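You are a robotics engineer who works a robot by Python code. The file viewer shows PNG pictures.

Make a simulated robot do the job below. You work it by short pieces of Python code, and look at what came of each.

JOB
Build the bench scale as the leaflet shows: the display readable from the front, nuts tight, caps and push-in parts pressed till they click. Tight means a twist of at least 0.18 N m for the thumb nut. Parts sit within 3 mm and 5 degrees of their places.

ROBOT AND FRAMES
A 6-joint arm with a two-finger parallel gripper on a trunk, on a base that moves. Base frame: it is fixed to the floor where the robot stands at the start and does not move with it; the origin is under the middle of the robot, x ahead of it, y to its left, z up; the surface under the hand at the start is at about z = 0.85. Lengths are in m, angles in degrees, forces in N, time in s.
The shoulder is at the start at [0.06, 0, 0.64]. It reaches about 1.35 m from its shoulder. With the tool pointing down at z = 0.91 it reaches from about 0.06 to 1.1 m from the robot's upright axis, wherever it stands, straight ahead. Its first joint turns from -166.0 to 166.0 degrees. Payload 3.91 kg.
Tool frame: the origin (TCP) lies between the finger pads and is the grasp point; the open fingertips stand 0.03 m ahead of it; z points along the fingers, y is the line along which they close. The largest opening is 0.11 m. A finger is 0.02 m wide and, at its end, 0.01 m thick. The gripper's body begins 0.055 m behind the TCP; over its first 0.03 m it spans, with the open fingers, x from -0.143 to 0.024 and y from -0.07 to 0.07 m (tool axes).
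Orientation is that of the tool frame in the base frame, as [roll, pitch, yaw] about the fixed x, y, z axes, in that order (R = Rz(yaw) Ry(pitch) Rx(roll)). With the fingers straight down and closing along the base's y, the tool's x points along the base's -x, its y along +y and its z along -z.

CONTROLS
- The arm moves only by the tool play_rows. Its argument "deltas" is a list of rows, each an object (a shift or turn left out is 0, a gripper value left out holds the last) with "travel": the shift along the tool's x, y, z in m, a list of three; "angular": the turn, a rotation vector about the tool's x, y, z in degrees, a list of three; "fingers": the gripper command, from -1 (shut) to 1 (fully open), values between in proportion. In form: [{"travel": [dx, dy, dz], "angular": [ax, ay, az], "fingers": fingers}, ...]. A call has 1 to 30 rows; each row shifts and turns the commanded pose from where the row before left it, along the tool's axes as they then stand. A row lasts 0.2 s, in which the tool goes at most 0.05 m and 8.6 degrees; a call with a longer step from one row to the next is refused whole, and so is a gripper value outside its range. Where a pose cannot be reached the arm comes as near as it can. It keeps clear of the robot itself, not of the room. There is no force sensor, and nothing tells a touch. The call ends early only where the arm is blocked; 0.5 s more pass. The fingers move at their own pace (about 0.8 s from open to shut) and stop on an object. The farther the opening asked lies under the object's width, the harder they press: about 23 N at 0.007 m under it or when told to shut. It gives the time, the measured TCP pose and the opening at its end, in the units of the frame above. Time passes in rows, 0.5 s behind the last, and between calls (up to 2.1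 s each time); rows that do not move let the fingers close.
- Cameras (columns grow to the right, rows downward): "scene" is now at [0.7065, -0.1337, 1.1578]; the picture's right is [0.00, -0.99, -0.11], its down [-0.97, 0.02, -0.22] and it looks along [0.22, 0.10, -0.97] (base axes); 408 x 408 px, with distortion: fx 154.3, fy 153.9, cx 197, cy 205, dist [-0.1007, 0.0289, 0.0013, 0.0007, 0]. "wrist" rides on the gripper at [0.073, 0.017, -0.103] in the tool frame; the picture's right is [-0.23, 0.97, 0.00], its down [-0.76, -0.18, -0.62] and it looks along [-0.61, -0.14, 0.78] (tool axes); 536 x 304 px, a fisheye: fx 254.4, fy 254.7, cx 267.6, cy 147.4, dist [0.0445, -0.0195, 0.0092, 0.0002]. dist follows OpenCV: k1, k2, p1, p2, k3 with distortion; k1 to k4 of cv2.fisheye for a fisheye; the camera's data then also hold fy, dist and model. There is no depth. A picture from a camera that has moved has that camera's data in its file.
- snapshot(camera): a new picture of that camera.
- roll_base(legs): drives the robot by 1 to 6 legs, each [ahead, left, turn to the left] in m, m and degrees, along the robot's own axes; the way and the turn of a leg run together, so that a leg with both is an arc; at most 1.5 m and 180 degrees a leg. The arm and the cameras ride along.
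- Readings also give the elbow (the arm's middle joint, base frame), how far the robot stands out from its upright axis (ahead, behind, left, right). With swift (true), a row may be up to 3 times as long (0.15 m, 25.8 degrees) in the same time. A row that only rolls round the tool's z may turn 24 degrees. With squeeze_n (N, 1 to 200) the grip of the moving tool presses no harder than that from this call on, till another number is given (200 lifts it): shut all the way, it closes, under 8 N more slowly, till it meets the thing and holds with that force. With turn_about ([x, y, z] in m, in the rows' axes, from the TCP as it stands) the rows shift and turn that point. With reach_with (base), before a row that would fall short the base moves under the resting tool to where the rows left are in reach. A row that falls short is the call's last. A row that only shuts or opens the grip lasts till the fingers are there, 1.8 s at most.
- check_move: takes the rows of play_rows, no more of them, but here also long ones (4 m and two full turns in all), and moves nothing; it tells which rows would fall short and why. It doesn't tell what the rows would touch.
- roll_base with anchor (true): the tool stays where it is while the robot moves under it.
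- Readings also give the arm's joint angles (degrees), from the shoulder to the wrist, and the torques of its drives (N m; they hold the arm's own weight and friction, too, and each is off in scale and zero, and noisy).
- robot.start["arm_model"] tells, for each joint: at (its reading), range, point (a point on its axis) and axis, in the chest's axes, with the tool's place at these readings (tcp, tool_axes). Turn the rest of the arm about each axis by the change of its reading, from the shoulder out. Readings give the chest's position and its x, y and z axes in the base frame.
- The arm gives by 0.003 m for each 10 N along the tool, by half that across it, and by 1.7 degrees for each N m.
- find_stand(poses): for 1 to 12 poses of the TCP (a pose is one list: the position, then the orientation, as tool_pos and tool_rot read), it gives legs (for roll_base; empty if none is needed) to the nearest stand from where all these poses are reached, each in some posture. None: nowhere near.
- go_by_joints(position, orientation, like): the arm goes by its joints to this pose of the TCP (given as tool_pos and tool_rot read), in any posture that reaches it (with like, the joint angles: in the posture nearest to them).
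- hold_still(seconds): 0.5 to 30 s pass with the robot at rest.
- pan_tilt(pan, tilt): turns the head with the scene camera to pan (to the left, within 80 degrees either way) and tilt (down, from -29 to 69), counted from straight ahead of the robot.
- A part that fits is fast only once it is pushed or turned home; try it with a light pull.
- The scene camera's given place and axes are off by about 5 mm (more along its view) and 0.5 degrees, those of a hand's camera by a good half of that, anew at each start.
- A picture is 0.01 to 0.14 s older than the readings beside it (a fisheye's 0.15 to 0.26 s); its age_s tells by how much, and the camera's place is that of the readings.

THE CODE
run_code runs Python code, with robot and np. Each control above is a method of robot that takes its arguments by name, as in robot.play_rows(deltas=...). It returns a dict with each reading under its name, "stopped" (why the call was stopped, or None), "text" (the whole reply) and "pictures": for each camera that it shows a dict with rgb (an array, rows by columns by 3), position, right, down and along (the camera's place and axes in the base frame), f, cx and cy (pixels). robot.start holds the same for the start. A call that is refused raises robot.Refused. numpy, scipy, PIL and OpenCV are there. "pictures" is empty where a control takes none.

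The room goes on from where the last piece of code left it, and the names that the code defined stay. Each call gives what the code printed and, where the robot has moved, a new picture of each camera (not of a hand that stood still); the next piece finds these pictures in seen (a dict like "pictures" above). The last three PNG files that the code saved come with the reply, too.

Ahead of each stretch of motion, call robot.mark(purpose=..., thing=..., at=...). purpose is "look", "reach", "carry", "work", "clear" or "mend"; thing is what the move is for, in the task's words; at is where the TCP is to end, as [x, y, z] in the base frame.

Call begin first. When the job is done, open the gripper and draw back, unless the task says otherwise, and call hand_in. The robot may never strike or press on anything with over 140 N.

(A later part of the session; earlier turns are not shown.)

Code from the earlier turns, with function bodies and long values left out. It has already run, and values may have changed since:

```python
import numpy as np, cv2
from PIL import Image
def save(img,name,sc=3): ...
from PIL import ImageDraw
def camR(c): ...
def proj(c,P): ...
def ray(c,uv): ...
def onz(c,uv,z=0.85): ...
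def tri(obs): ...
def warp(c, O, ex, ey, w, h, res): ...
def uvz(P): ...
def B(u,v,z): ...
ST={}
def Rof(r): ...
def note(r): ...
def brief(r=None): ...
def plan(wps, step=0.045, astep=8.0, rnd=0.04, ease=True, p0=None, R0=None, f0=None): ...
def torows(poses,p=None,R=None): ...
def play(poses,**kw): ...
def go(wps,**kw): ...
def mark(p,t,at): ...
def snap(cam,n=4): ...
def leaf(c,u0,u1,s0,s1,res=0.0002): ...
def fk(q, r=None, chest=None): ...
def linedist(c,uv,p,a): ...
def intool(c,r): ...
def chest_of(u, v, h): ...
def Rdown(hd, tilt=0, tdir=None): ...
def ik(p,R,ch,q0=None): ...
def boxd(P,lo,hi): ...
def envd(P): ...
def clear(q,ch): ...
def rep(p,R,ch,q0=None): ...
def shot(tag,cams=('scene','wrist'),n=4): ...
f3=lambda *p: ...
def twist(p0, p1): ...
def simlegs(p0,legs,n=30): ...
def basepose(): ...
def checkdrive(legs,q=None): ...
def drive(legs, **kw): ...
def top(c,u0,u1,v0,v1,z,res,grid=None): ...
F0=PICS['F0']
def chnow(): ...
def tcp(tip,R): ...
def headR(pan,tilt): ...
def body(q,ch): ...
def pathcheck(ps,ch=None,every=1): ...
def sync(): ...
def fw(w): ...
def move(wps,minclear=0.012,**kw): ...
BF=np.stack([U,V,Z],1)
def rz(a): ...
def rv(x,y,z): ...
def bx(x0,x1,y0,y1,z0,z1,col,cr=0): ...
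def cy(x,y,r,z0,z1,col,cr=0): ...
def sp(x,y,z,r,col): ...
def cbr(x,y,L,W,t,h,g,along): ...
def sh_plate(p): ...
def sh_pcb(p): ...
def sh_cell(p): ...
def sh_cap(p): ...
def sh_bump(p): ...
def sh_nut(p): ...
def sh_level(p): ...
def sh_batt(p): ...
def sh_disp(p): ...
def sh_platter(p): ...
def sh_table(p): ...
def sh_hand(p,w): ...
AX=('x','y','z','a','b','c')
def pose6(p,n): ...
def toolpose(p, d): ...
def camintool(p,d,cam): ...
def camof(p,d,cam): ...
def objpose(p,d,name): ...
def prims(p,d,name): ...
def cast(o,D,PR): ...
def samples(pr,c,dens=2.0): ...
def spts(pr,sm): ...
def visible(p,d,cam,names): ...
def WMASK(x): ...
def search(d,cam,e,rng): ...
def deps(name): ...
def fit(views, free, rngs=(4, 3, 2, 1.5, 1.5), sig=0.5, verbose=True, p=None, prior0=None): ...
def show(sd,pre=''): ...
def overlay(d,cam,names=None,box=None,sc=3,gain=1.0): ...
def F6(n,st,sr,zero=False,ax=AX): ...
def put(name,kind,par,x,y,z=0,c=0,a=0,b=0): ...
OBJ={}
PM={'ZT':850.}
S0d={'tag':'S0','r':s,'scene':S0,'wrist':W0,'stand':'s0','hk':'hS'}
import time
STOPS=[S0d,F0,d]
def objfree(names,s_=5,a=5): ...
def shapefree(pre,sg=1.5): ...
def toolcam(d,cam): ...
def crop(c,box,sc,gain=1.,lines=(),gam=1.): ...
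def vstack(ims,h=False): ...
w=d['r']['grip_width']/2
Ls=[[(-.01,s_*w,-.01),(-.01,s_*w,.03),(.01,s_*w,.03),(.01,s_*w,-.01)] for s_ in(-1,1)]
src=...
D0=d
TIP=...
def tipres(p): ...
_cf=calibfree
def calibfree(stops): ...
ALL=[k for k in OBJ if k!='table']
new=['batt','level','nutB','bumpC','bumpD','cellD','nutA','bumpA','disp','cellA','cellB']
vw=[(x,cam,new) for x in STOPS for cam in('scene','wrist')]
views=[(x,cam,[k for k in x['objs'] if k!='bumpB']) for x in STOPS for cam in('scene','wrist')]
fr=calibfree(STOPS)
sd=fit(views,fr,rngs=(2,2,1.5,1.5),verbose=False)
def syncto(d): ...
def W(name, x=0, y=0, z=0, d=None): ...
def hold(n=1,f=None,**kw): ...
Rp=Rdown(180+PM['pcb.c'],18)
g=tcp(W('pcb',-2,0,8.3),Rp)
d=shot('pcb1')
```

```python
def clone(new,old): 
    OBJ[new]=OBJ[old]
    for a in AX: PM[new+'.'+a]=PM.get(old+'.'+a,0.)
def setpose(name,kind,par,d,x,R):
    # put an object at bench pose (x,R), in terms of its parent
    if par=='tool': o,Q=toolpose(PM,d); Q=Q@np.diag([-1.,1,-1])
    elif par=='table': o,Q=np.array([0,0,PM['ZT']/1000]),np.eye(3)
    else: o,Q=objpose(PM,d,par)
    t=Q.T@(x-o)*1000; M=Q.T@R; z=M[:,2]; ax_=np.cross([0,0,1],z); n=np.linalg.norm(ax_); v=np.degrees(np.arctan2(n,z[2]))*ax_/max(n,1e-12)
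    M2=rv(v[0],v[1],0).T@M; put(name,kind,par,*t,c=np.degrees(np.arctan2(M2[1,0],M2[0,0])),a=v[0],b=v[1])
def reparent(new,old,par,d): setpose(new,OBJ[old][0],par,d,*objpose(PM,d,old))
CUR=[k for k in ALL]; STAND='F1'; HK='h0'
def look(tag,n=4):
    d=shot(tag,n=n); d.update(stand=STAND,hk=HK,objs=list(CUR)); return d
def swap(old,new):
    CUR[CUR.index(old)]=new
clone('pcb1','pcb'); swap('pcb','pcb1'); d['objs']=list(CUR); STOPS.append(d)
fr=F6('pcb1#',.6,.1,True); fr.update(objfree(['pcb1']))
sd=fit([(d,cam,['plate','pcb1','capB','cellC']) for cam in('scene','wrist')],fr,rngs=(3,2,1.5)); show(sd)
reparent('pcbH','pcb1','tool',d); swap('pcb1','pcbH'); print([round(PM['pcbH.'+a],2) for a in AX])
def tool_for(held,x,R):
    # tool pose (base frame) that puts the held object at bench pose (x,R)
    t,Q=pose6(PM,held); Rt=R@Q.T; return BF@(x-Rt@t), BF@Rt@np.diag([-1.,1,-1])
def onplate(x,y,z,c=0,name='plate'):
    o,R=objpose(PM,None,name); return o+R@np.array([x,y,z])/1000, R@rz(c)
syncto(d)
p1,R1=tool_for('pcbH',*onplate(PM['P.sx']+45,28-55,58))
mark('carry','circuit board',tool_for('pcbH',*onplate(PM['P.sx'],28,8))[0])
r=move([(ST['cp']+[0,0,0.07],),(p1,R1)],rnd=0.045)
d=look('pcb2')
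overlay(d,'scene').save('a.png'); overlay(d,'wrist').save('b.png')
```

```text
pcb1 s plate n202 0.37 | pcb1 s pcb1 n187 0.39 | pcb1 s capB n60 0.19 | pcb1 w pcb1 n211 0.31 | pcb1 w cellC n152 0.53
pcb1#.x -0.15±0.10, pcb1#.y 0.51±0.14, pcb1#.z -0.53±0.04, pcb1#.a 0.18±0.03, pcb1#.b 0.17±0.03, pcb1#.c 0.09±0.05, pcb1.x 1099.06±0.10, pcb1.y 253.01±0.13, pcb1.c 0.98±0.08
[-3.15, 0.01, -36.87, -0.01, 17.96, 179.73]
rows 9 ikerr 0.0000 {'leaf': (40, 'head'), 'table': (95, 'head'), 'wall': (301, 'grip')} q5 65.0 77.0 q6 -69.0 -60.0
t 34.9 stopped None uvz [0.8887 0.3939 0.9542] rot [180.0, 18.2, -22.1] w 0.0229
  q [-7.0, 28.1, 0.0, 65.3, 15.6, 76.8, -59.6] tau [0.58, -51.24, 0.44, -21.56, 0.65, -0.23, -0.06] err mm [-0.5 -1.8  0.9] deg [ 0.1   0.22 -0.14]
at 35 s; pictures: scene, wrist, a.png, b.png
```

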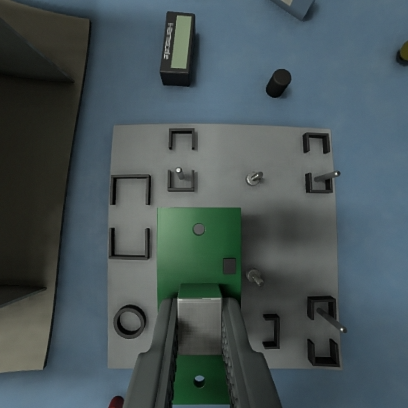

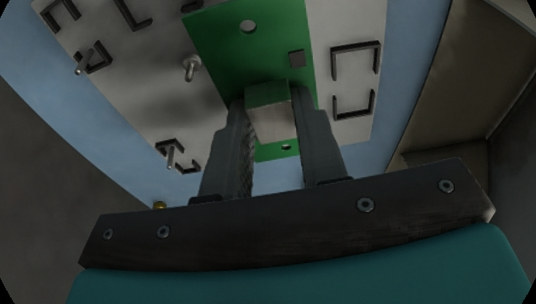

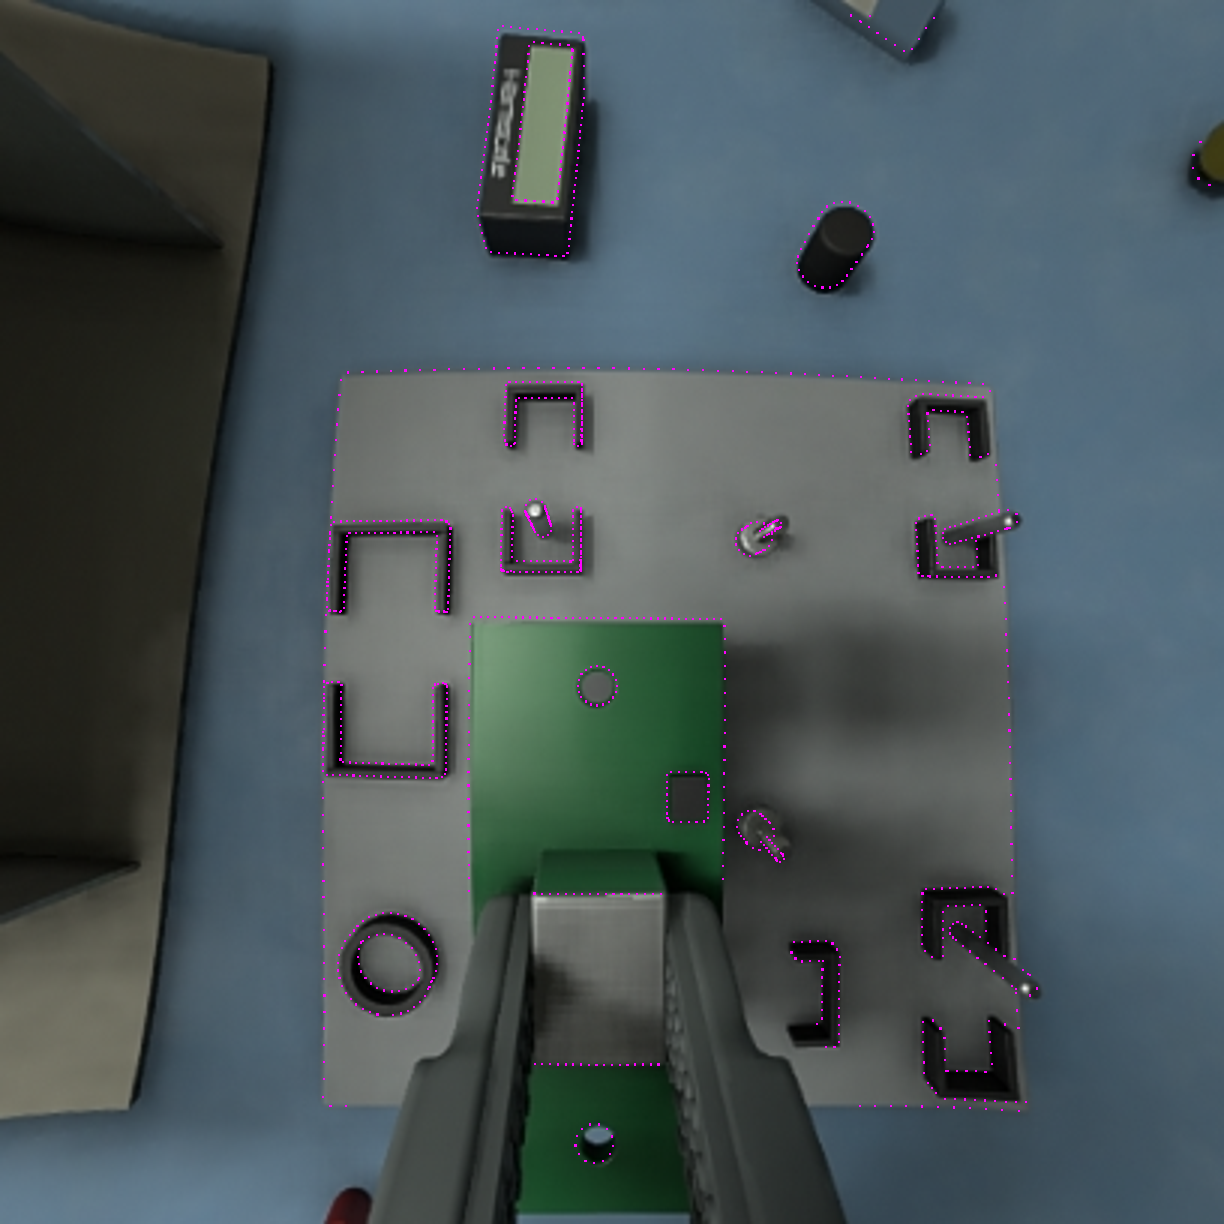

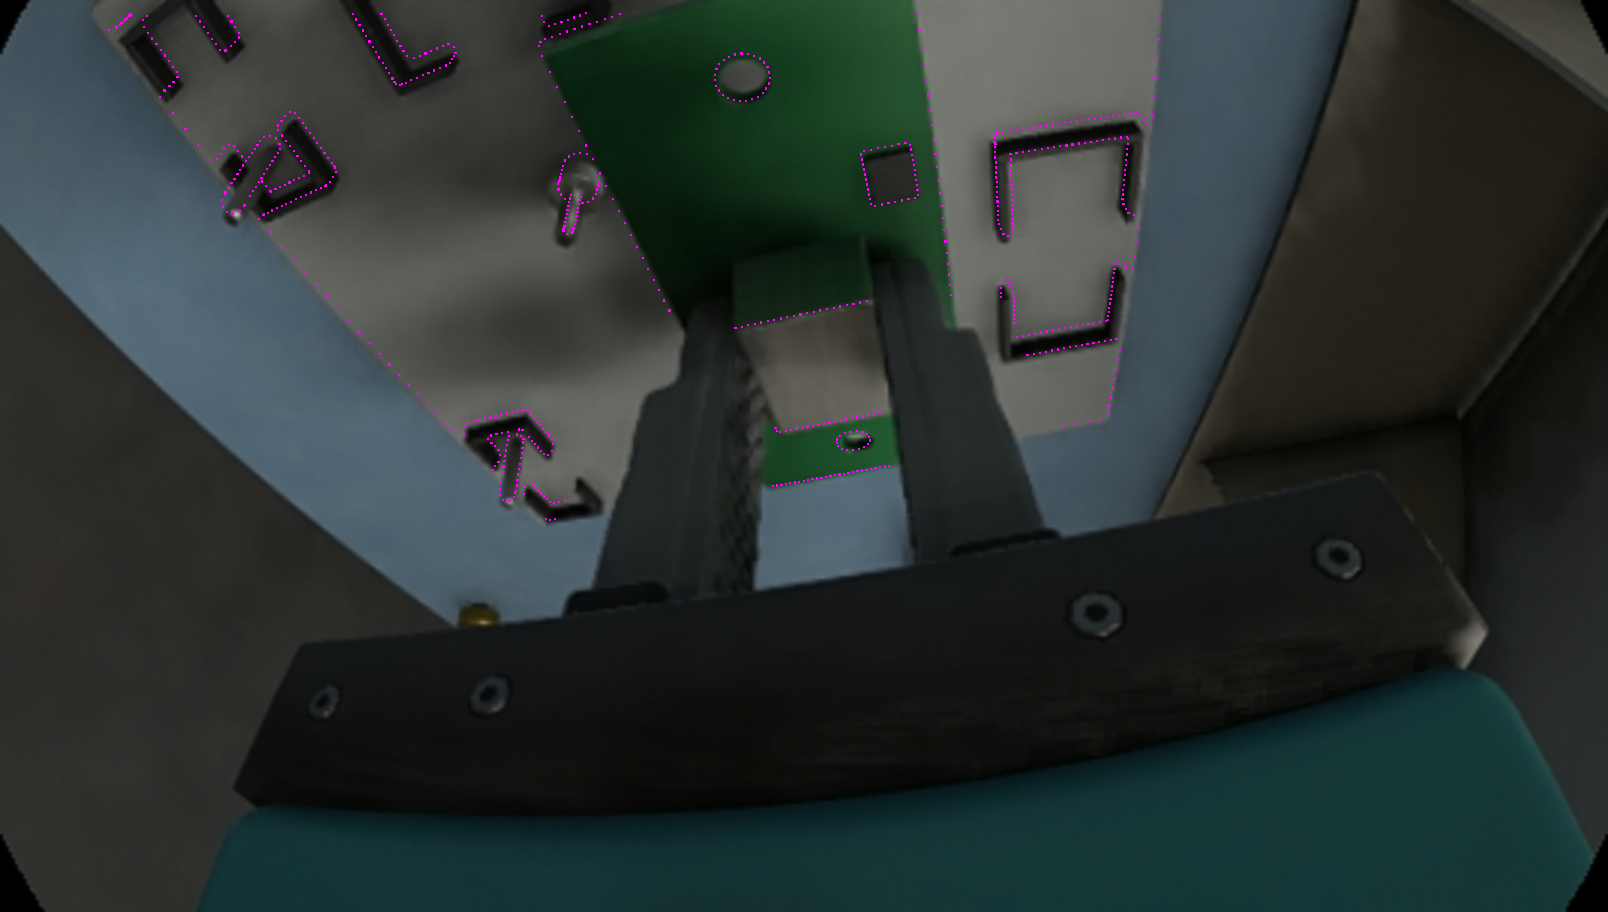

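```python
STOPS.append(d); PM.update({'P.sx':-18.,'P.sy':28.,'P.sr':2.5,'P.or':6.,'B.t':3.,'B.kh':2.,'B.hx':64.})
def globalfit(stops,rngs=(3,2,1.5,1.5),pres=('P.','B.','C.','R.','T.','K.','N.','L.','Y.','D.'),skip=('bumpB',),extra={},verbose=False):
    names=[n for n in dict.fromkeys(sum([x['objs'] for x in stops],[])) if n not in skip]
    fr=calibfree(stops)
    for n in names:
        if OBJ[n][1]=='tool': fr.update(F6(n,2,2,ax='xyzab' if OBJ[n][0] in('cap','bump','nut','level') else AX))
        else: fr.update(objfree([n],3,3))
    if 'platter' in names: fr['platter.z']=3
    for pre in pres: fr.update(shapefree(pre,1))
    fr.pop('P.c0',None); fr.update(extra)
    return fit([(x,cam,[k for k in x['objs'] if k not in skip]) for x in stops for cam in('scene','wrist')],fr,rngs=rngs,verbose=verbose)
t0=time.time(); sd=globalfit(STOPS,rngs=(4,3,2,1.5,1.5),verbose=True); print(time.time()-t0)
show(sd,('sc.','wc.','F.','ZT','s0@','P.','B.','pcb','plate.','S0#','F0#')); print(tipres(PM).round(1))
vstack([overlay(d,'scene',None,(150,150,350,350),5,1.3),overlay(d,'wrist',None,(50,0,300,200),5,1.5)],True).save('a.png')
```

```text
S0 s plate n577 0.15 | S0 s pcb n105 0.22 | S0 s capB n15 0.18 | S0 s capC n17 0.19 | S0 s capD n13 0.55 | S0 s capA n18 0.21 | S0 s cellC n53 0.46 | S0 s platter n71 0.33 | S0 s batt n32 0.18 | S0 s level n25 0.25 | S0 s nutB n14 0.13 | S0 s bumpC n7 0.32 | S0 s nutA n14 0.29 | S0 s bumpA n19 0.15 | S0 s disp n111 0.11 | S0 s cellA n71 0.27 | S0 s cellB n78 0.27 | S0 w plate n43 0.52 | S0 w capA n24 0.19 | S0 w nutA n19 0.61 | S0 w disp n41 0.11 | S0 w cellA n86 0.26 | S0 w cellB n98 0.20 | F0 s plate n275 0.29 | F0 s pcb n107 0.16 | F0 s capB n16 0.12 | F0 s capC n19 0.19 | F0 s capD n16 0.12 | F0 s capA n11 0.36 | F0 s cellC n45 0.72 | F0 s platter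 n170 0.10 | F0 s batt n33 0.11 | F0 s level n29 0.19 | F0 s nutB n28 0.25 | F0 s bumpC n21 0.07 | F0 s bumpD n15 0.13 | F0 s cellD n60 0.29 | F0 s nutA n13 0.31 | F0 s bumpA n13 0.14 | F0 s disp n22 0.13 | F0 s cellA n22 0.34 | F0 s cellB n21 0.28 | F0 w plate n71 0.18 | F0 w pcb n144 0.12 | F0 w capB n17 0.19 | F0 w capC n22 0.12 | F0 w platter n157 0.20 | F0 w bumpC n21 0.09 | F0 w cellD n43 0.29 | pcb0 s plate n529 0.17 | pcb0 s pcb n251 0.19 | pcb0 s capB n37 0.06 | pcb0 s capC n25 0.24 | pcb0 s capD n21 0.11 | pcb0 s cellC n99 0.28 | pcb0 s platter n38 0.15 | pcb0 s bumpD n16 0.07 | pcb0 w plate n201 0.36 | pcb0 w pcb n230 0.15 | pcb0 w capB n21 0.61 | pcb0 w cellC n133 0.37 | pcb1 s plate n202 0.13 | pcb1 s pcb1 n182 0.22 | pcb1 s capB n58 0.10 | pcb1 w pcb1 n219 0.25 | pcb1 w cellC n152 0.24 | pcb2 s plate n929 0.14 | pcb2 s pcbH n175 0.28 | pcb2 s nutA n4 1.02 | pcb2 s bumpA n33 0.13 | pcb2 s disp n155 0.14 | pcb2 s cellA n11 0.90 | pcb2 w plate n606 0.22 | pcb2 w pcbH n201 0.26
41.239500761032104
sc.x -2.03±0.42, sc.y 0.49±0.42, sc.z -9.63±0.43, sc.a -0.23±0.07, sc.b 0.23±0.07, sc.c -0.13±0.07, wc.x -1.84±0.21, wc.y -2.95±0.19, wc.z 1.80±0.35, wc.a -0.02±0.05, wc.b 0.11±0.06, wc.c 0.24±0.06, S0#.x -0.07±0.58, S0#.y -0.11±0.58, S0#.z -1.06±0.40, S0#.a -0.16±0.06, S0#.b -0.14±0.06, S0#.c -0.01±0.08, s0@.x -0.73±0.89, s0@.y -1.21±0.89, s0@.c -0.02±0.09, F0#.x 0.85±0.46, F0#.y -0.53±0.50, F0#.z -0.08±0.43, F0#.a 0.06±0.06, F0#.b -0.09±0.06, F0#.c 0.05±0.05, pcb0#.x -0.52±0.30, pcb0#.y 0.75±0.30, pcb0#.z 1.16±0.30, pcb0#.a -0.17±0.05, pcb0#.b -0.05±0.05, pcb0#.c -0.02±0.05, pcb1#.x -0.37±0.31, pcb1#.y 0.44±0.33, pcb1#.z -0.09±0.31, pcb1#.a 0.12±0.06, pcb1#.b 0.07±0.06, pcb1#.c 0.00±0.07, pcb2#.x 0.15±0.37, pcb2#.y -0.50±0.36, pcb2#.z 0.04±0.31, pcb2#.a -0.03±0.05, pcb2#.b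 0.04±0.05, pcb2#.c 0.04±0.05, ZT 852.19±0.45, F.x 9.40±0.15, F.y 1.01±0.13, F.z 29.86±0.28, plate.x 850.91±0.40, plate.y 420.19±0.40, plate.c 4.11±0.06, pcb.x 1098.93±0.32, pcb.y 252.68±0.31, pcb.c 1.39±0.09, pcb1.x 1098.82±0.33, pcb1.y 252.85±0.33, pcb1.c 0.91±0.11, pcbH.x -2.65±0.15, pcbH.y 0.08±0.13, pcbH.z -35.38±0.35, pcbH.a 0.18±0.32, pcbH.b 17.69±0.09, pcbH.c 179.72±0.11, P.hx 132.00±0.17, P.hy 124.18±0.17, P.t 9.03±0.14, P.yF -46.79±0.13, P.yB 102.09±0.16, P.cx 89.41±0.10, P.cL 30.61±0.06, P.cW 10.68±0.05, P.w 2.66±0.05, P.h 6.55±0.07, P.g 12.14±0.08, P.po 17.87±0.09, P.pr 2.96±0.07, P.ph 25.47±0.31, P.sx -19.39±0.16, P.sd 50.34±0.15, P.sy 27.87±0.19, P.oh 8.20±0.58, P.sr 2.25±0.11, P.sh 25.03±0.41, P.bx 89.60±0.13, P.by 27.83±0.14, P.bL 24.40±0.09, P.bW 13.73±0.09, P.bg 12.13±0.15, P.dx -30.05±0.08, P.dy -99.61±0.15, P.dL 40.45±0.07, P.dW 17.58±0.05, P.dg 11.98±0.11, P.rx 79.53±0.12, P.ry -99.66±0.15, P.ro 16.40±0.06, P.ri 12.07±0.07, P.rh 5.57±0.10, P.or 5.87±0.17, B.hx 64.84±0.09, B.hy 27.23±0.05, B.t 1.37±0.18, B.cx 15.93±0.03, B.cy 11.66±0.05, B.ch 18.08±0.09, B.hd 50.56±0.12, B.hr 4.10±0.08, B.kx 27.25±0.12, B.ky 19.28±0.09, B.ka 4.84±0.14, B.kb 4.05±0.08, B.kh 2.29±0.37
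[-1.1  0.  -0.7  0.3 -0.7 -0.4 -2.5 -0.2 -2.1  0.9 -0.4 -0.2 -1.6  0.3]
at 35 s; pictures: none, as the robot has not moved
```

```python
src=src.replace("c=dict(d[cam]); R=R@Q","c=intr(p,d,cam); R=R@Q")
src+='''
def intr(p,d,cam):
    c=dict(d[cam]); n='sc.' if cam=='scene' else 'wc.'; k=1+p.get(n+'f',0)/100
    c['f']*=k; c['fy']*=k*(1+p.get(n+'g',0)/100); c['cx']+=p.get(n+'u',0); c['cy']+=p.get(n+'v',0); dd=np.array(c['dist'],float); dd[0]+=p.get(n+'k',0)/100; dd[1]+=p.get(n+'l',0)/100; c['dist']=dd; return c
'''
exec(src); open('vis.py','w').write(src)
def toolcam(d,cam,p=None):
    p=p or PM; t,Q=camintool(p,d,cam); c=intr(p,d,cam); c['position']=t; c['right'],c['down'],c['along']=Q.T; return c
def tipres(p):
    return np.concatenate([(proj(toolcam(D0,cam,p),np.array([sx*p['F.x'],sy*(D0['r']['grip_width']*500+p['F.y']),p['F.z']])/1000)-uv)/0.5 for cam,sx,sy,uv in TIP])
EXTRA=[(tipres,('F.','sc.','wc.','hp.','h0%'))]
def calibfree(stops):
    fr=_cf(stops); fr.update({'F.x':(9.,1.5),'F.y':(0.,.4),'F.z':(30.,.3)})
    for n in('sc.','wc.'): fr.update({n+'f':(0.,1.),n+'g':(0.,.2),n+'u':(0.,1.5),n+'v':(0.,1.5),n+'k':(0.,1.),n+'l':(0.,.3)})
    return fr
sd=globalfit(STOPS,rngs=(3,2,1.5,1.5,1.5),verbose=True)
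show(sd,('sc.','wc.','F.','ZT','s0@','P.','B.','pcb','plate.','S0#','F0#')); print(tipres(PM).round(1))
vstack([overlay(d,'scene',None,(150,150,350,350),5,1.3),overlay(d,'wrist',None,(100,0,300,200),5,1.5)],True).save('ov.png')
```

```text
S0 s plate n577 0.14 | S0 s pcb n110 0.22 | S0 s capB n15 0.18 | S0 s capC n17 0.18 | S0 s capD n13 0.58 | S0 s capA n18 0.15 | S0 s cellC n54 0.37 | S0 s platter n67 0.24 | S0 s batt n32 0.15 | S0 s level n27 0.28 | S0 s nutB n14 0.27 | S0 s bumpC n7 0.16 | S0 s nutA n11 0.32 | S0 s bumpA n19 0.15 | S0 s disp n113 0.10 | S0 s cellA n73 0.21 | S0 s cellB n79 0.18 | S0 w plate n44 0.46 | S0 w capA n24 0.16 | S0 w nutA n18 0.39 | S0 w disp n42 0.07 | S0 w cellA n94 0.24 | S0 w cellB n107 0.17 | F0 s plate n282 0.39 | F0 s pcb n110 0.11 | F0 s capB n16 0.24 | F0 s capC n19 0.19 | F0 s capD n16 0.14 | F0 s capA n11 0.18 | F0 s cellC n49 0.40 | F0 s platter n170 0.13 | F0 s batt n34 0.08 | F0 s level n28 0.34 | F0 s nutB n28 0.29 | F0 s bumpC n21 0.07 | F0 s bumpD n15 0.12 | F0 s cellD n59 0.30 | F0 s nutA n13 0.37 | F0 s bumpA n13 0.17 | F0 s disp n24 0.17 | F0 s cellA n22 0.39 | F0 s cellB n20 0.23 | F0 w plate n78 0.18 | F0 w pcb n147 0.14 | F0 w capB n17 0.29 | F0 w capC n22 0.18 | F0 w platter n155 0.22 | F0 w bumpC n20 0.14 | F0 w cellD n46 0.20 | pcb0 s plate n524 0.16 | pcb0 s pcb n251 0.19 | pcb0 s capB n37 0.07 | pcb0 s capC n25 0.16 | pcb0 s capD n21 0.14 | pcb0 s cellC n101 0.38 | pcb0 s platter n38 0.24 | pcb0 s bumpD n16 0.10 | pcb0 w plate n194 0.21 | pcb0 w pcb n229 0.15 | pcb0 w capB n28 0.51 | pcb0 w cellC n150 0.35 | pcb1 s plate n206 0.14 | pcb1 s pcb1 n185 0.33 | pcb1 s capB n58 0.10 | pcb1 w pcb1 n223 0.25 | pcb1 w cellC n154 0.26 | pcb2 s plate n940 0.15 | pcb2 s pcbH n175 0.28 | pcb2 s nutA n3 0.11 | pcb2 s bumpA n33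 0.13 | pcb2 s disp n156 0.13 | pcb2 s cellA n13 0.61 | pcb2 w plate n618 0.22 | pcb2 w pcbH n203 0.24
sc.x -2.64±0.46, sc.y -0.94±0.47, sc.z -9.91±0.52, sc.a -0.07±0.08, sc.b 0.18±0.08, sc.c -0.15±0.08, wc.x -1.08±0.30, wc.y -3.22±0.21, wc.z 0.88±0.39, wc.a 0.06±0.11, wc.b -0.44±0.16, wc.c 0.13±0.06, S0#.x -0.03±0.58, S0#.y -0.06±0.58, S0#.z -0.59±0.43, S0#.a -0.12±0.06, S0#.b -0.09±0.06, S0#.c -0.00±0.08, s0@.x -0.37±0.93, s0@.y -0.68±0.91, s0@.c 0.01±0.09, F0#.x 0.56±0.47, F0#.y -0.30±0.50, F0#.z -0.02±0.47, F0#.a -0.05±0.07, F0#.b -0.00±0.06, F0#.c 0.04±0.06, pcb0#.x -0.74±0.31, pcb0#.y 0.54±0.31, pcb0#.z 0.96±0.30, pcb0#.a -0.09±0.05, pcb0#.b -0.06±0.05, pcb0#.c -0.03±0.05, pcb1#.x 0.02±0.32, pcb1#.y 0.53±0.33, pcb1#.z -0.27±0.34, pcb1#.a 0.11±0.06, pcb1#.b 0.05±0.06, pcb1#.c -0.02±0.07, pcb2#.x 0.14±0.37, pcb2#.y -0.69±0.37, pcb2#.z -0.11±0.31, pcb2#.a -0.05±0.05, pcb2#.b 0.06±0.06, pcb2#.c 0.00±0.05, ZT 851.75±0.47, F.x 9.48±0.15, F.y 1.08±0.13, F.z 29.99±0.28, sc.f 0.56±0.17, sc.g -0.10±0.07, sc.u -0.84±0.21, sc.v -1.26±0.21, sc.k -0.25±0.09, sc.l 0.10±0.04, wc.f 0.91±0.16, wc.g -0.30±0.10, wc.u -2.92±0.77, wc.v -0.21±0.52, wc.k -0.61±0.26, wc.l 0.13±0.20, plate.x 851.04±0.41, plate.y 420.11±0.41, plate.c 4.10±0.06, pcb.x 1098.86±0.33, pcb.y 252.74±0.31, pcb.c 1.39±0.09, pcb1.x 1099.21±0.34, pcb1.y 252.93±0.34, pcb1.c 1.12±0.11, pcbH.x -2.72±0.16, pcbH.y 0.07±0.13, pcbH.z -35.63±0.36, pcbH.a 0.09±0.30, pcbH.b 17.70±0.09, pcbH.c 179.96±0.11, P.hx 131.89±0.18, P.hy 123.99±0.18, P.t 9.31±0.15, P.yF -46.76±0.13, P.yB 101.88±0.17, P.cx 89.36±0.11, P.cL 30.61±0.06, P.cW 10.64±0.05, P.w 2.70±0.05, P.h 6.49±0.07, P.g 12.18±0.07, P.po 17.84±0.09, P.pr 2.95±0.07, P.ph 25.25±0.29, P.sx -19.56±0.16, P.sd 50.37±0.15, P.sy 27.78±0.19, P.oh 7.79±0.58, P.sr 2.25±0.11, P.sh 24.83±0.34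, P.bx 89.53±0.13, P.by 27.79±0.14, P.bL 24.28±0.09, P.bW 13.62±0.09, P.bg 12.12±0.15, P.dx -30.03±0.08, P.dy -99.45±0.16, P.dL 40.42±0.08, P.dW 17.52±0.05, P.dg 11.97±0.11, P.rx 79.52±0.12, P.ry -99.65±0.16, P.ro 16.37±0.06, P.ri 12.12±0.07, P.rh 5.70±0.10, P.or 5.95±0.17, B.hx 65.15±0.10, B.hy 27.23±0.05, B.t 1.31±0.18, B.cx 15.97±0.04, B.cy 11.65±0.05, B.ch 18.25±0.09, B.hd 50.80±0.12, B.hr 4.10±0.08, B.kx 27.37±0.13, B.ky 19.21±0.09, B.ka 4.74±0.14, B.kb 4.04±0.08, B.kh 2.65±0.38
[-0.4  0.2 -0.1  0.4 -0.2 -0.2 -2.2 -0.1 -1.1  1.  -0.  -0.5 -1.3  0.3]
at 35 s; pictures: ov.png
```

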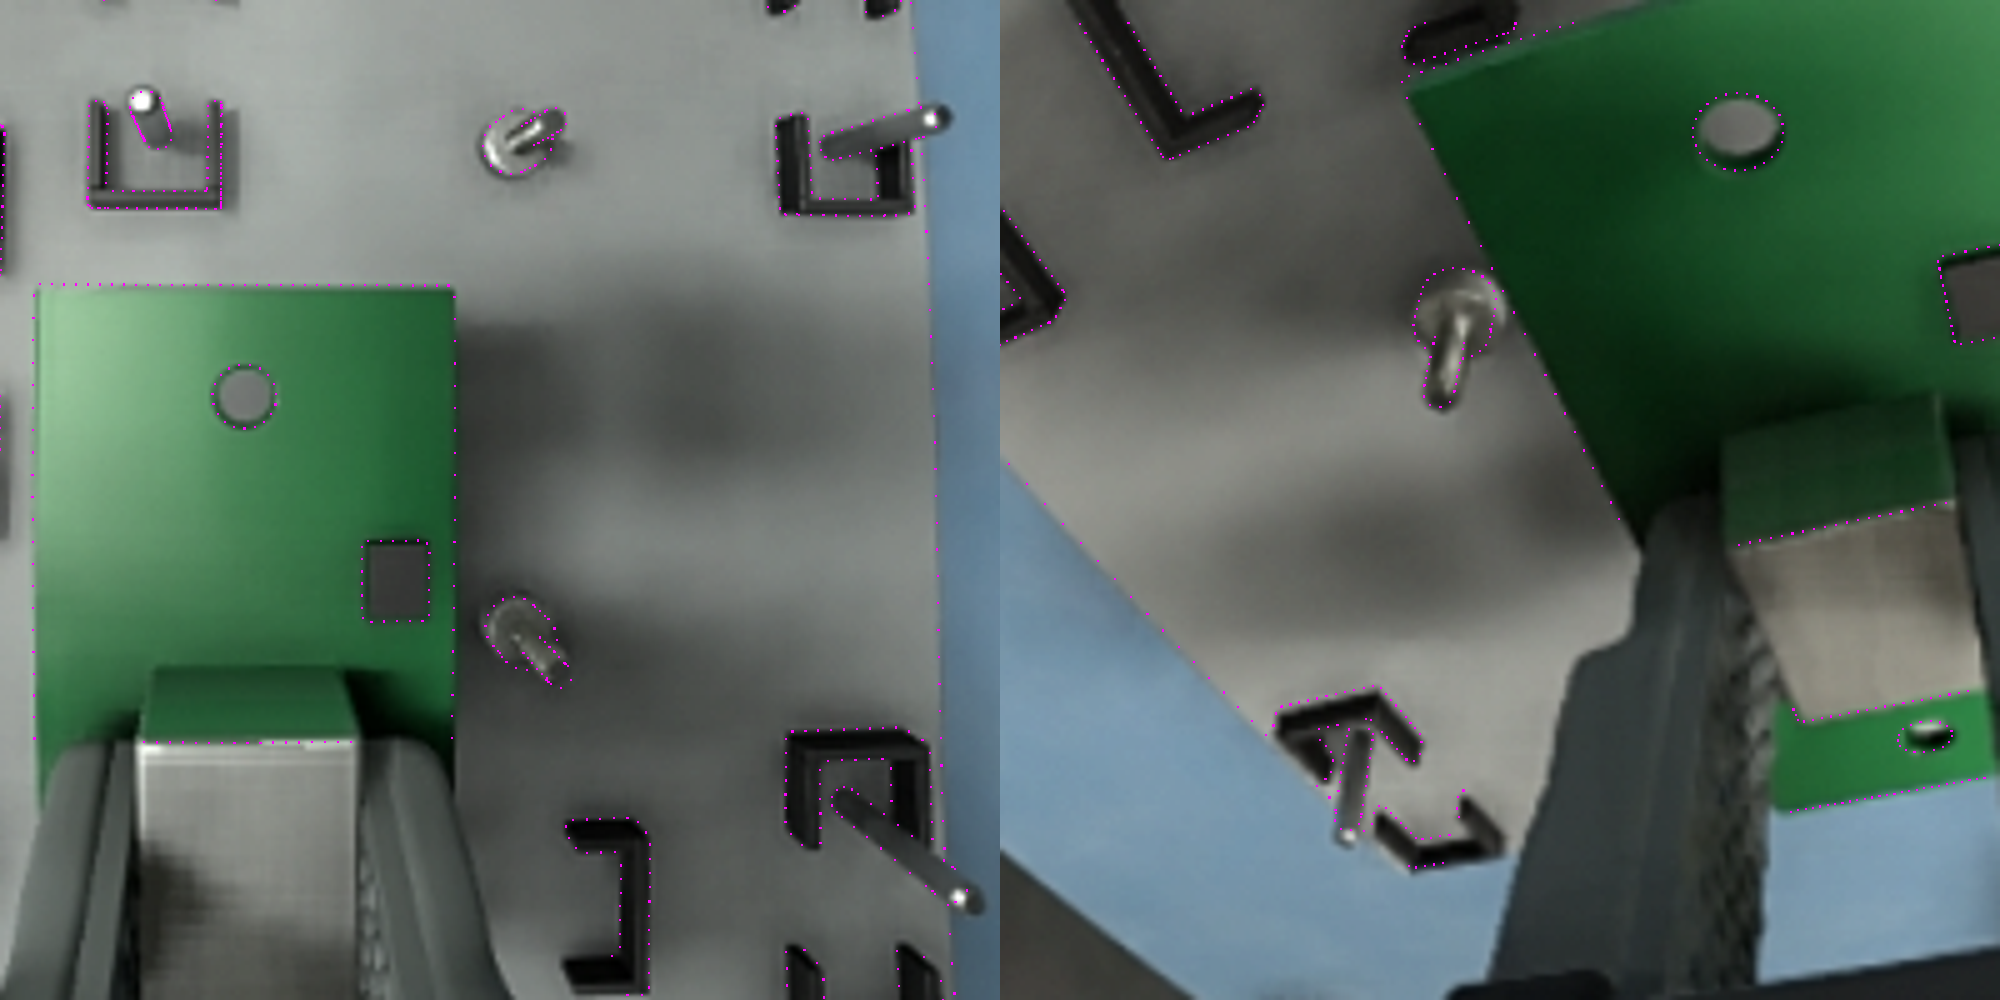

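```python
src=src.replace("dchip=(60,60,55))","dchip=(60,60,55),side=(95,105,115),plain=(130,135,130))").replace("in('occ','table'): continue","in('occ','table','side','plain'): continue")
src=src.replace("-p['P.t'],0,'plate',1)]","-p['P.t'],0,'plain',0)]")
src=src.replace("o=[bx(-p['B.hx'],p['B.hx'],-p['B.hy'],p['B.hy'],0,t,'green'),","o=[bx(-p['B.hx'],p['B.hx'],-p['B.hy'],p['B.hy'],0,t-.02,'side'),bx(-p['B.hx'],p['B.hx'],-p['B.hy'],p['B.hy'],t-.02,t,'green'),")
src=src.replace("if n<1: continue","if n<1 or (S[2]<5e-5 and ax_==2): continue").replace("if O[o1]*s1<S[o1] and O[o2]*s2<S[o2]: continue","if (O[o1]*s1<S[o1] and O[o2]*s2<S[o2]) or (S[2]<5e-5 and s2<0): continue")
exec(src); open('vis.py','w').write(src)
for k in('sc.','wc.'):
    for a_ in 'fguvkl': PM[k+a_]=0.
def calibfree(stops):
    fr=_cf(stops); fr.update({'F.x':(9.,1.5),'F.y':(0.,.4),'F.z':(30.,.3)})
    for n in('sc.','wc.'): fr.update({n+'f':(0.,.15),n+'u':(0.,.5),n+'v':(0.,.5)})
    return fr
PM.update({'B.t':3.,'P.t':8.,'ZT':851.,'B.hd':50.,'P.sd':50.,'P.ph':28.,'P.sh':26.}); PM['pcbH.z']=-36.8
FIX={'B.hd':(50.,.05),'P.sd':(50.,.05),'P.hx':(132.,.01),'P.hy':(125.,.01)}
sd=globalfit(STOPS,rngs=(3,2.5,2,1.5,1.5),verbose=True,extra=FIX)
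show(sd,('sc.','wc.','F.','ZT','s0@','P.','B.','pcb','plate.','S0#','F0#')); print(tipres(PM).round(1))
vstack([overlay(d,'scene',None,(150,150,350,350),5,1.3),overlay(d,'wrist',None,(100,0,300,200),5,1.5)],True).save('ov.png')
```

```text
S0 s plate n401 0.17 | S0 s pcb n73 0.23 | S0 s capB n17 0.26 | S0 s capC n17 0.16 | S0 s capD n13 0.72 | S0 s capA n18 0.21 | S0 s cellC n52 0.34 | S0 s platter n66 0.26 | S0 s batt n32 0.15 | S0 s level n21 0.07 | S0 s nutB n14 0.20 | S0 s bumpC n7 0.17 | S0 s nutA n12 0.44 | S0 s bumpA n19 0.10 | S0 s disp n113 0.09 | S0 s cellA n74 0.19 | S0 s cellB n80 0.19 | S0 w plate n26 0.24 | S0 w capA n24 0.14 | S0 w nutA n18 0.58 | S0 w disp n41 0.09 | S0 w cellA n90 0.20 | S0 w cellB n108 0.22 | F0 s plate n169 0.30 | F0 s pcb n74 0.12 | F0 s capB n16 0.27 | F0 s capC n19 0.24 | F0 s capD n16 0.16 | F0 s capA n11 0.25 | F0 s cellC n46 0.42 | F0 s platter n170 0.10 | F0 s batt n32 0.09 | F0 s level n23 0.09 | F0 s nutB n28 0.28 | F0 s bumpC n20 0.08 | F0 s bumpD n15 0.17 | F0 s cellD n61 0.28 | F0 s nutA n13 0.36 | F0 s bumpA n13 0.21 | F0 s disp n23 0.21 | F0 s cellA n22 0.25 | F0 s cellB n20 0.17 | F0 w plate n25 0.19 | F0 w pcb n103 0.17 | F0 w capB n17 0.18 | F0 w capC n22 0.17 | F0 w platter n154 0.19 | F0 w bumpC n21 0.09 | F0 w cellD n48 0.22 | pcb0 s plate n404 0.15 | pcb0 s pcb n240 0.22 | pcb0 s capB n37 0.09 | pcb0 s capC n25 0.10 | pcb0 s capD n25 0.21 | pcb0 s cellC n103 0.34 | pcb0 s platter n38 0.17 | pcb0 s bumpD n16 0.10 | pcb0 w plate n158 0.25 | pcb0 w pcb n182 0.14 | pcb0 w capB n29 0.45 | pcb0 w cellC n147 0.34 | pcb1 s plate n149 0.09 | pcb1 s pcb1 n165 0.25 | pcb1 s capB n60 0.09 | pcb1 w pcb1 n187 0.24 | pcb1 w cellC n156 0.25 | pcb2 s plate n813 0.16 | pcb2 s pcbH n158 0.23 | pcb2 s nutA n4 0.29 | pcb2 s bumpA n33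 0.13 | pcb2 s disp n156 0.13 | pcb2 s cellA n14 0.45 | pcb2 w plate n604 0.20 | pcb2 w pcbH n196 0.26
sc.x -2.61±0.45, sc.y -0.41±0.46, sc.z -8.96±0.47, sc.a -0.12±0.08, sc.b 0.18±0.08, sc.c -0.14±0.07, wc.x -1.43±0.25, wc.y -3.08±0.20, wc.z 1.42±0.37, wc.a 0.07±0.08, wc.b -0.07±0.10, wc.c 0.17±0.06, S0#.x 0.03±0.58, S0#.y -0.05±0.58, S0#.z -1.07±0.41, S0#.a -0.11±0.06, S0#.b -0.07±0.06, S0#.c 0.01±0.08, s0@.x 0.39±0.90, s0@.y -0.55±0.90, s0@.c 0.05±0.09, F0#.x 0.34±0.46, F0#.y -0.32±0.50, F0#.z -0.06±0.44, F0#.a -0.02±0.07, F0#.b -0.03±0.06, F0#.c 0.05±0.06, pcb0#.x -0.81±0.31, pcb0#.y 0.52±0.31, pcb0#.z 0.99±0.30, pcb0#.a -0.08±0.05, pcb0#.b -0.03±0.05, pcb0#.c -0.03±0.05, pcb1#.x -0.21±0.32, pcb1#.y 0.61±0.33, pcb1#.z 0.06±0.32, pcb1#.a 0.16±0.06, pcb1#.b 0.08±0.06, pcb1#.c -0.02±0.07, pcb2#.x 0.46±0.36, pcb2#.y -0.75±0.36, pcb2#.z 0.06±0.31, pcb2#.a -0.05±0.05, pcb2#.b 0.04±0.05, pcb2#.c 0.00±0.05, ZT 851.26±0.46, F.x 9.45±0.15, F.y 1.05±0.13, F.z 30.07±0.28, sc.f 0.03±0.09, sc.u -0.88±0.18, sc.v -1.04±0.18, wc.f 0.34±0.08, wc.u -0.92±0.43, wc.v -0.28±0.36, plate.x 851.44±0.40, plate.y 419.84±0.56, plate.c 4.10±0.06, pcb.x 1098.78±0.33, pcb.y 252.78±0.31, pcb.c 1.38±0.10, pcb1.x 1098.76±0.34, pcb1.y 253.03±0.34, pcb1.c 1.05±0.11, pcbH.x -2.80±0.16, pcbH.y 0.08±0.12, pcbH.z -36.53±0.36, pcbH.a -0.18±0.31, pcbH.b 17.76±0.10, pcbH.c 179.93±0.11, P.hx 132.00±0.01, P.hy 125.00±0.01, P.t 10.03±0.16, P.yF -46.48±0.41, P.yB 102.11±0.43, P.cx 89.16±0.10, P.cL 30.55±0.06, P.cW 10.68±0.05, P.w 2.64±0.05, P.h 6.56±0.07, P.g 12.12±0.08, P.po 17.79±0.09, P.pr 2.95±0.07, P.ph 25.86±0.35, P.sx -19.19±0.18, P.sd 50.01±0.05, P.sy 26.35±0.43, P.oh 6.60±0.45, P.sr 1.02±0.12, P.sh 25.96±0.48, P.bx 89.41±0.13, P.by 28.06±0.41, P.bL 24.34±0.09, P.bW 13.69±0.09, P.bg 12.10±0.15, P.dx -29.95±0.08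, P.dy -99.17±0.42, P.dL 40.36±0.07, P.dW 17.53±0.05, P.dg 11.96±0.11, P.rx 79.35±0.11, P.ry -99.32±0.42, P.ro 16.34±0.06, P.ri 12.11±0.07, P.rh 5.67±0.10, P.or 4.21±0.21, B.hx 64.71±0.09, B.hy 27.21±0.04, B.t 2.28±0.19, B.cx 15.96±0.04, B.cy 11.62±0.07, B.ch 17.99±0.10, B.hd 50.03±0.05, B.hr 3.95±0.09, B.kx 27.29±0.13, B.ky 19.22±0.09, B.ka 4.89±0.13, B.kb 4.04±0.08, B.kh 2.34±0.39
[-0.6  0.2 -0.4  0.5 -0.1 -0.3 -2.  -0.1 -1.5  1.   0.2 -0.4 -1.1  0.3]
at 35 s; pictures: ov.png
```

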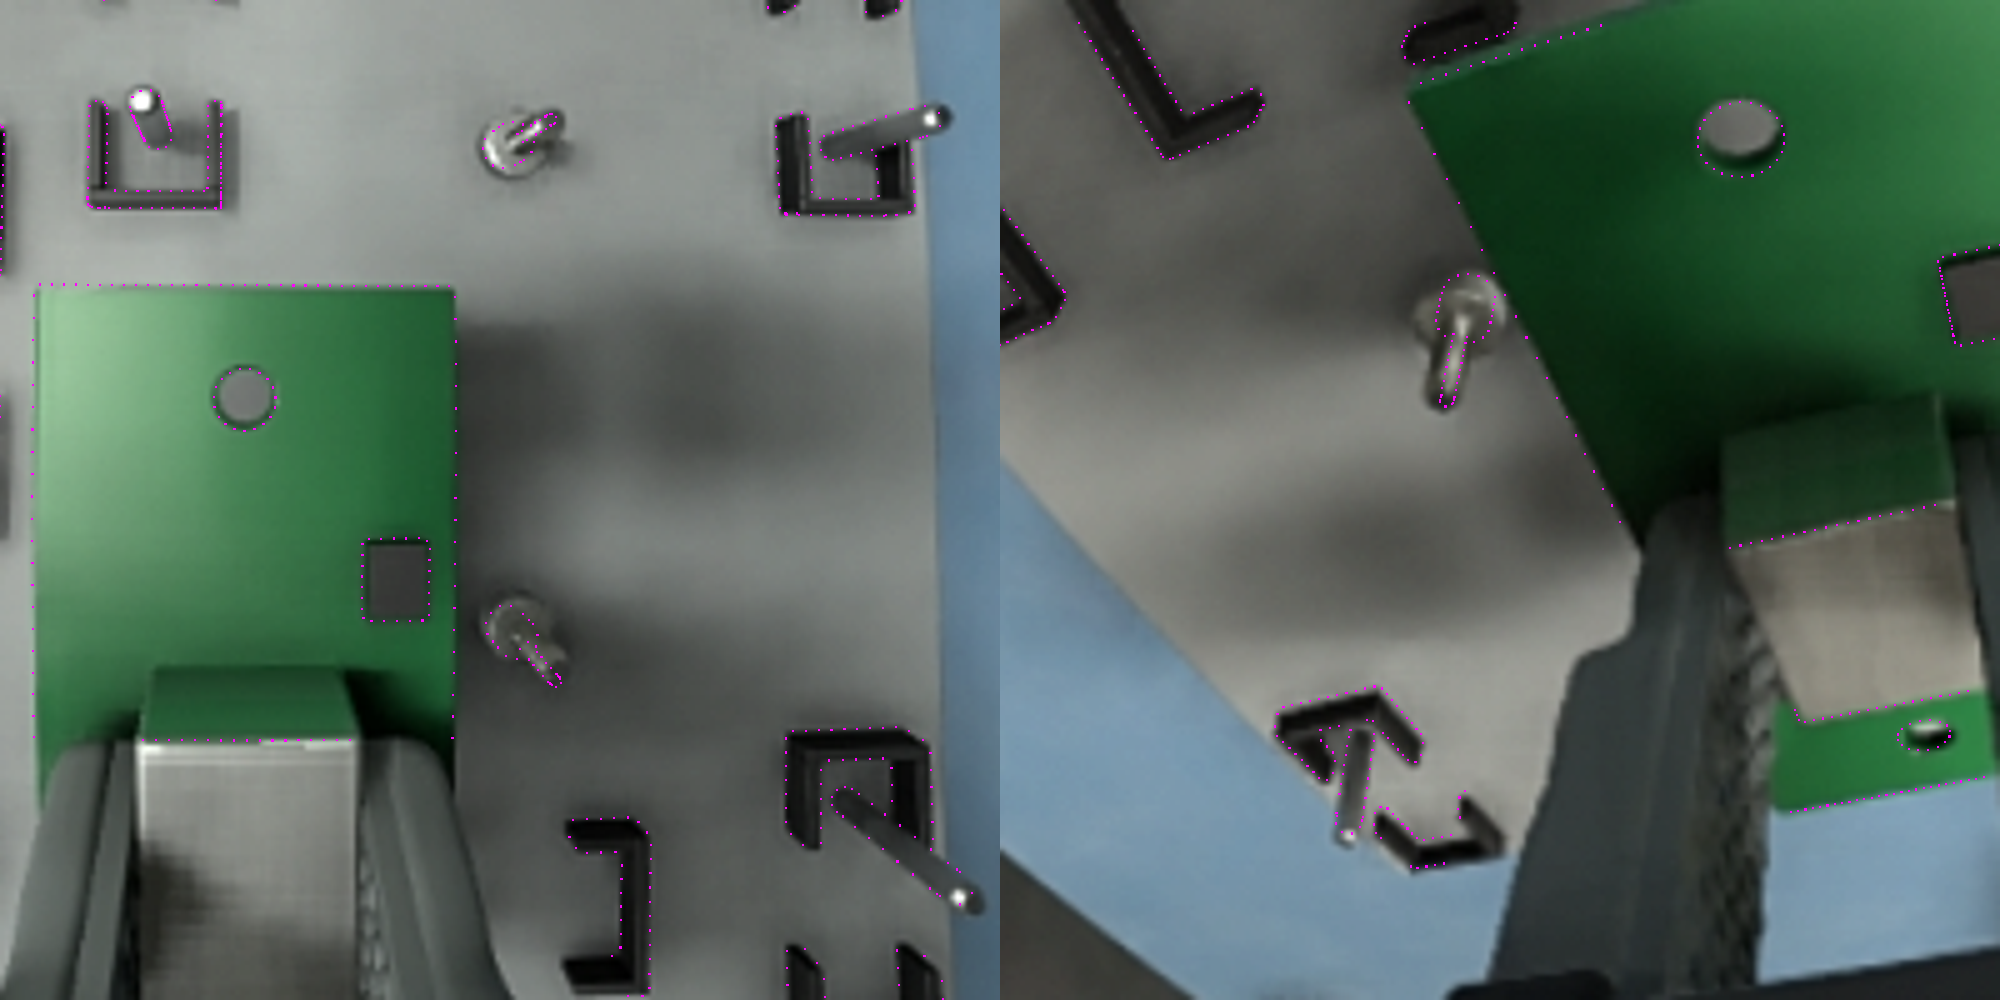

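```python
PM.update({'P.sx':-19.6,'P.sy':28.05,'P.sr':2.4,'P.or':6.,'P.oh':8.,'P.sh':25.5})
FIX.update({k:(PM[k],.01) for k in('P.sr','P.or','P.oh')})
syncto(d)
p1,R1=tool_for('pcbH',*onplate(PM['P.sx'],PM['P.sy'],30))
r=move([(p1+[0,0,0.014],R1),(p1,R1)],step=0.03,rnd=0.02)
d=look('pcb3')
def local(d,names,held=None,heldax=AX,rngs=(3,2,1.5,1.5),extra={},verbose=True,sp=1.2):
    fr=F6(d['tag']+'#',sp,.15,True)
    if held: fr.update(F6(held,1,1,ax=heldax))
    fr.update(extra)
    sd=fit([(d,cam,names+([held] if held else [])) for cam in('scene','wrist')],fr,rngs=rngs,verbose=verbose)
    if verbose: show(sd)
    return sd
def rel(d,name,to='plate'):
    x,R=objpose(PM,d,name); o,Q=objpose(PM,d,to); M=Q.T@R
    return np.round(np.r_[Q.T@(x-o)*1000,np.degrees([-M[1,2],M[0,2],np.arctan2(M[1,0],M[0,0])])],2)
local(d,['plate'],'pcbH'); print('pcb on plate',rel(d,'pcbH'))
def zoomat(d,cam,P,half=30,sc=8,gain=1.,names=None):
    q=proj(camof(PM,d,cam),P); x0,y0=int(q[0])-half,int(q[1])-half
    return overlay(d,cam,names,(x0,y0,x0+2*half,y0+2*half),sc,gain)
hp=[uvz(W('pcbH',s_*50,0,2,d)) for s_ in(-1,1)]
vstack([zoomat(d,'scene',hp[0],18,14,1.2),zoomat(d,'scene',hp[1],18,14,1.8),zoomat(d,'wrist',hp[1],18,14,1.8)],True).save('ov.png')
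```

```text
rows 4 ikerr 0.0000 {'leaf': (27, 'fore'), 'table': (76, 'upper'), 'wall': (249, 'grip')} q5 78.0 81.0 q6 -59.0 -58.0
t 36.5 stopped None uvz [0.8372 0.4487 0.9256] rot [179.9, 17.5, -21.7] w 0.0229
  q [-7.5, 37.4, 0.0, 52.7, 15.0, 80.2, -58.6] tau [1.14, -59.6, 0.13, -21.94, 0.52, -0.08, 0.02] err mm [-0.4  1.8 -1.3] deg [-0.02 -0.27  0.43]
pcb3 s plate n642 0.15 | pcb3 s pcbH n161 0.16 | pcb3 w plate n360 0.32 | pcb3 w pcbH n204 0.24
pcb3#.x 1.56±0.05, pcb3#.y -1.00±0.06, pcb3#.z 0.06±0.05, pcb3#.a -0.03±0.03, pcb3#.b 0.26±0.03, pcb3#.c 0.09±0.01, pcbH.x -2.79±0.04, pcbH.y 0.06±0.04, pcbH.z -36.53±0.05, pcbH.a -0.16±0.30, pcbH.b 17.79±0.08, pcbH.c 179.87±0.08
pcb on plate [-19.18  28.44  28.73   0.06  -0.04   0.47]
at 36 s; pictures: scene, wrist, ov.png
```

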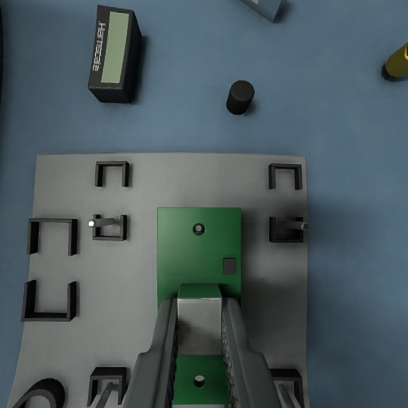

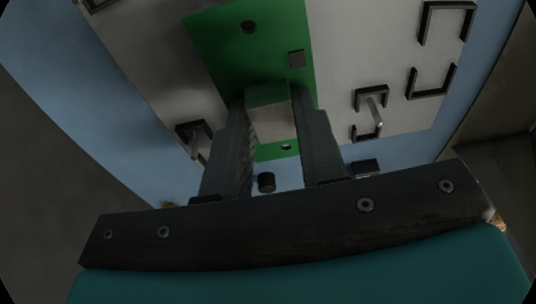

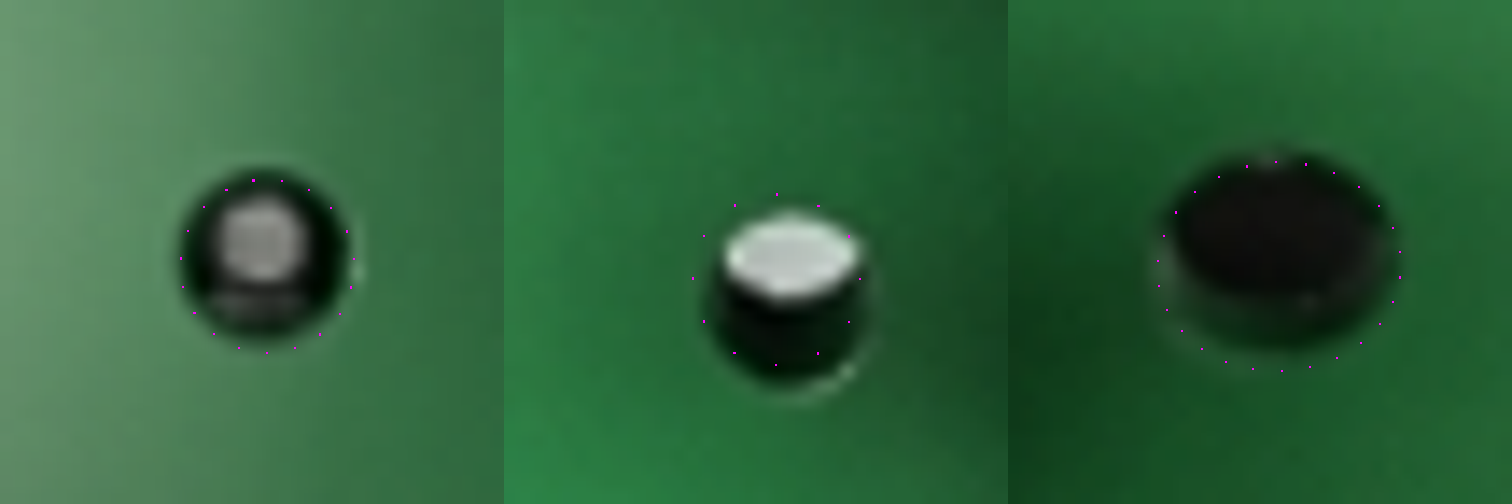

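```python
syncto(d)
p1,R1=tool_for('pcbH',*onplate(PM['P.sx'],PM['P.sy'],26.5)); p2,R2=tool_for('pcbH',*onplate(PM['P.sx'],PM['P.sy'],7.3))
r=move([(p1,R1),(p2,R2)],step=0.006,rnd=0.001)
d=look('pcb4'); local(d,['plate'],'pcbH'); print('pcb on plate',rel(d,'pcbH'))
hp=[uvz(W('pcbH',s_*50,0,8,d)) for s_ in(-1,1)]
vstack([zoomat(d,'scene',hp[0],30,8,1.2),zoomat(d,'scene',hp[1],24,10,1.8),zoomat(d,'wrist',hp[1],30,8,1.8)],True).save('ov.png')
```

```text
rows 5 ikerr 0.0000 {'leaf': (26, 'fore'), 'table': (77, 'upper'), 'wall': (249, 'grip')} q5 78.0 80.0 q6 -59.0 -58.0
t 37.9 stopped None uvz [0.8375 0.4482 0.9049] rot [179.9, 17.4, -22.1] w 0.0229
  q [-7.6, 37.3, 0.0, 55.2, 14.9, 77.9, -58.6] tau [0.35, -59.81, 0.59, -21.31, 0.58, -0.23, -0.03] err mm [-0.3  1.2  0.7] deg [-0.09 -0.39 -0.02]
pcb4 s plate n577 0.18 | pcb4 s pcbH n145 0.16 | pcb4 w plate n314 0.37 | pcb4 w pcbH n165 0.20
pcb4#.x 0.68±0.04, pcb4#.y -1.02±0.06, pcb4#.z -0.35±0.06, pcb4#.a -0.09±0.03, pcb4#.b 0.26±0.04, pcb4#.c -0.04±0.02, pcbH.x -2.75±0.04, pcbH.y 0.05±0.05, pcbH.z -36.54±0.06, pcbH.a -0.15±0.32, pcbH.b 17.74±0.09, pcbH.c 179.88±0.09
pcb on plate [-19.72  28.03   7.61  -0.02  -0.07  -0.04]
at 38 s; pictures: scene, wrist, ov.png
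```

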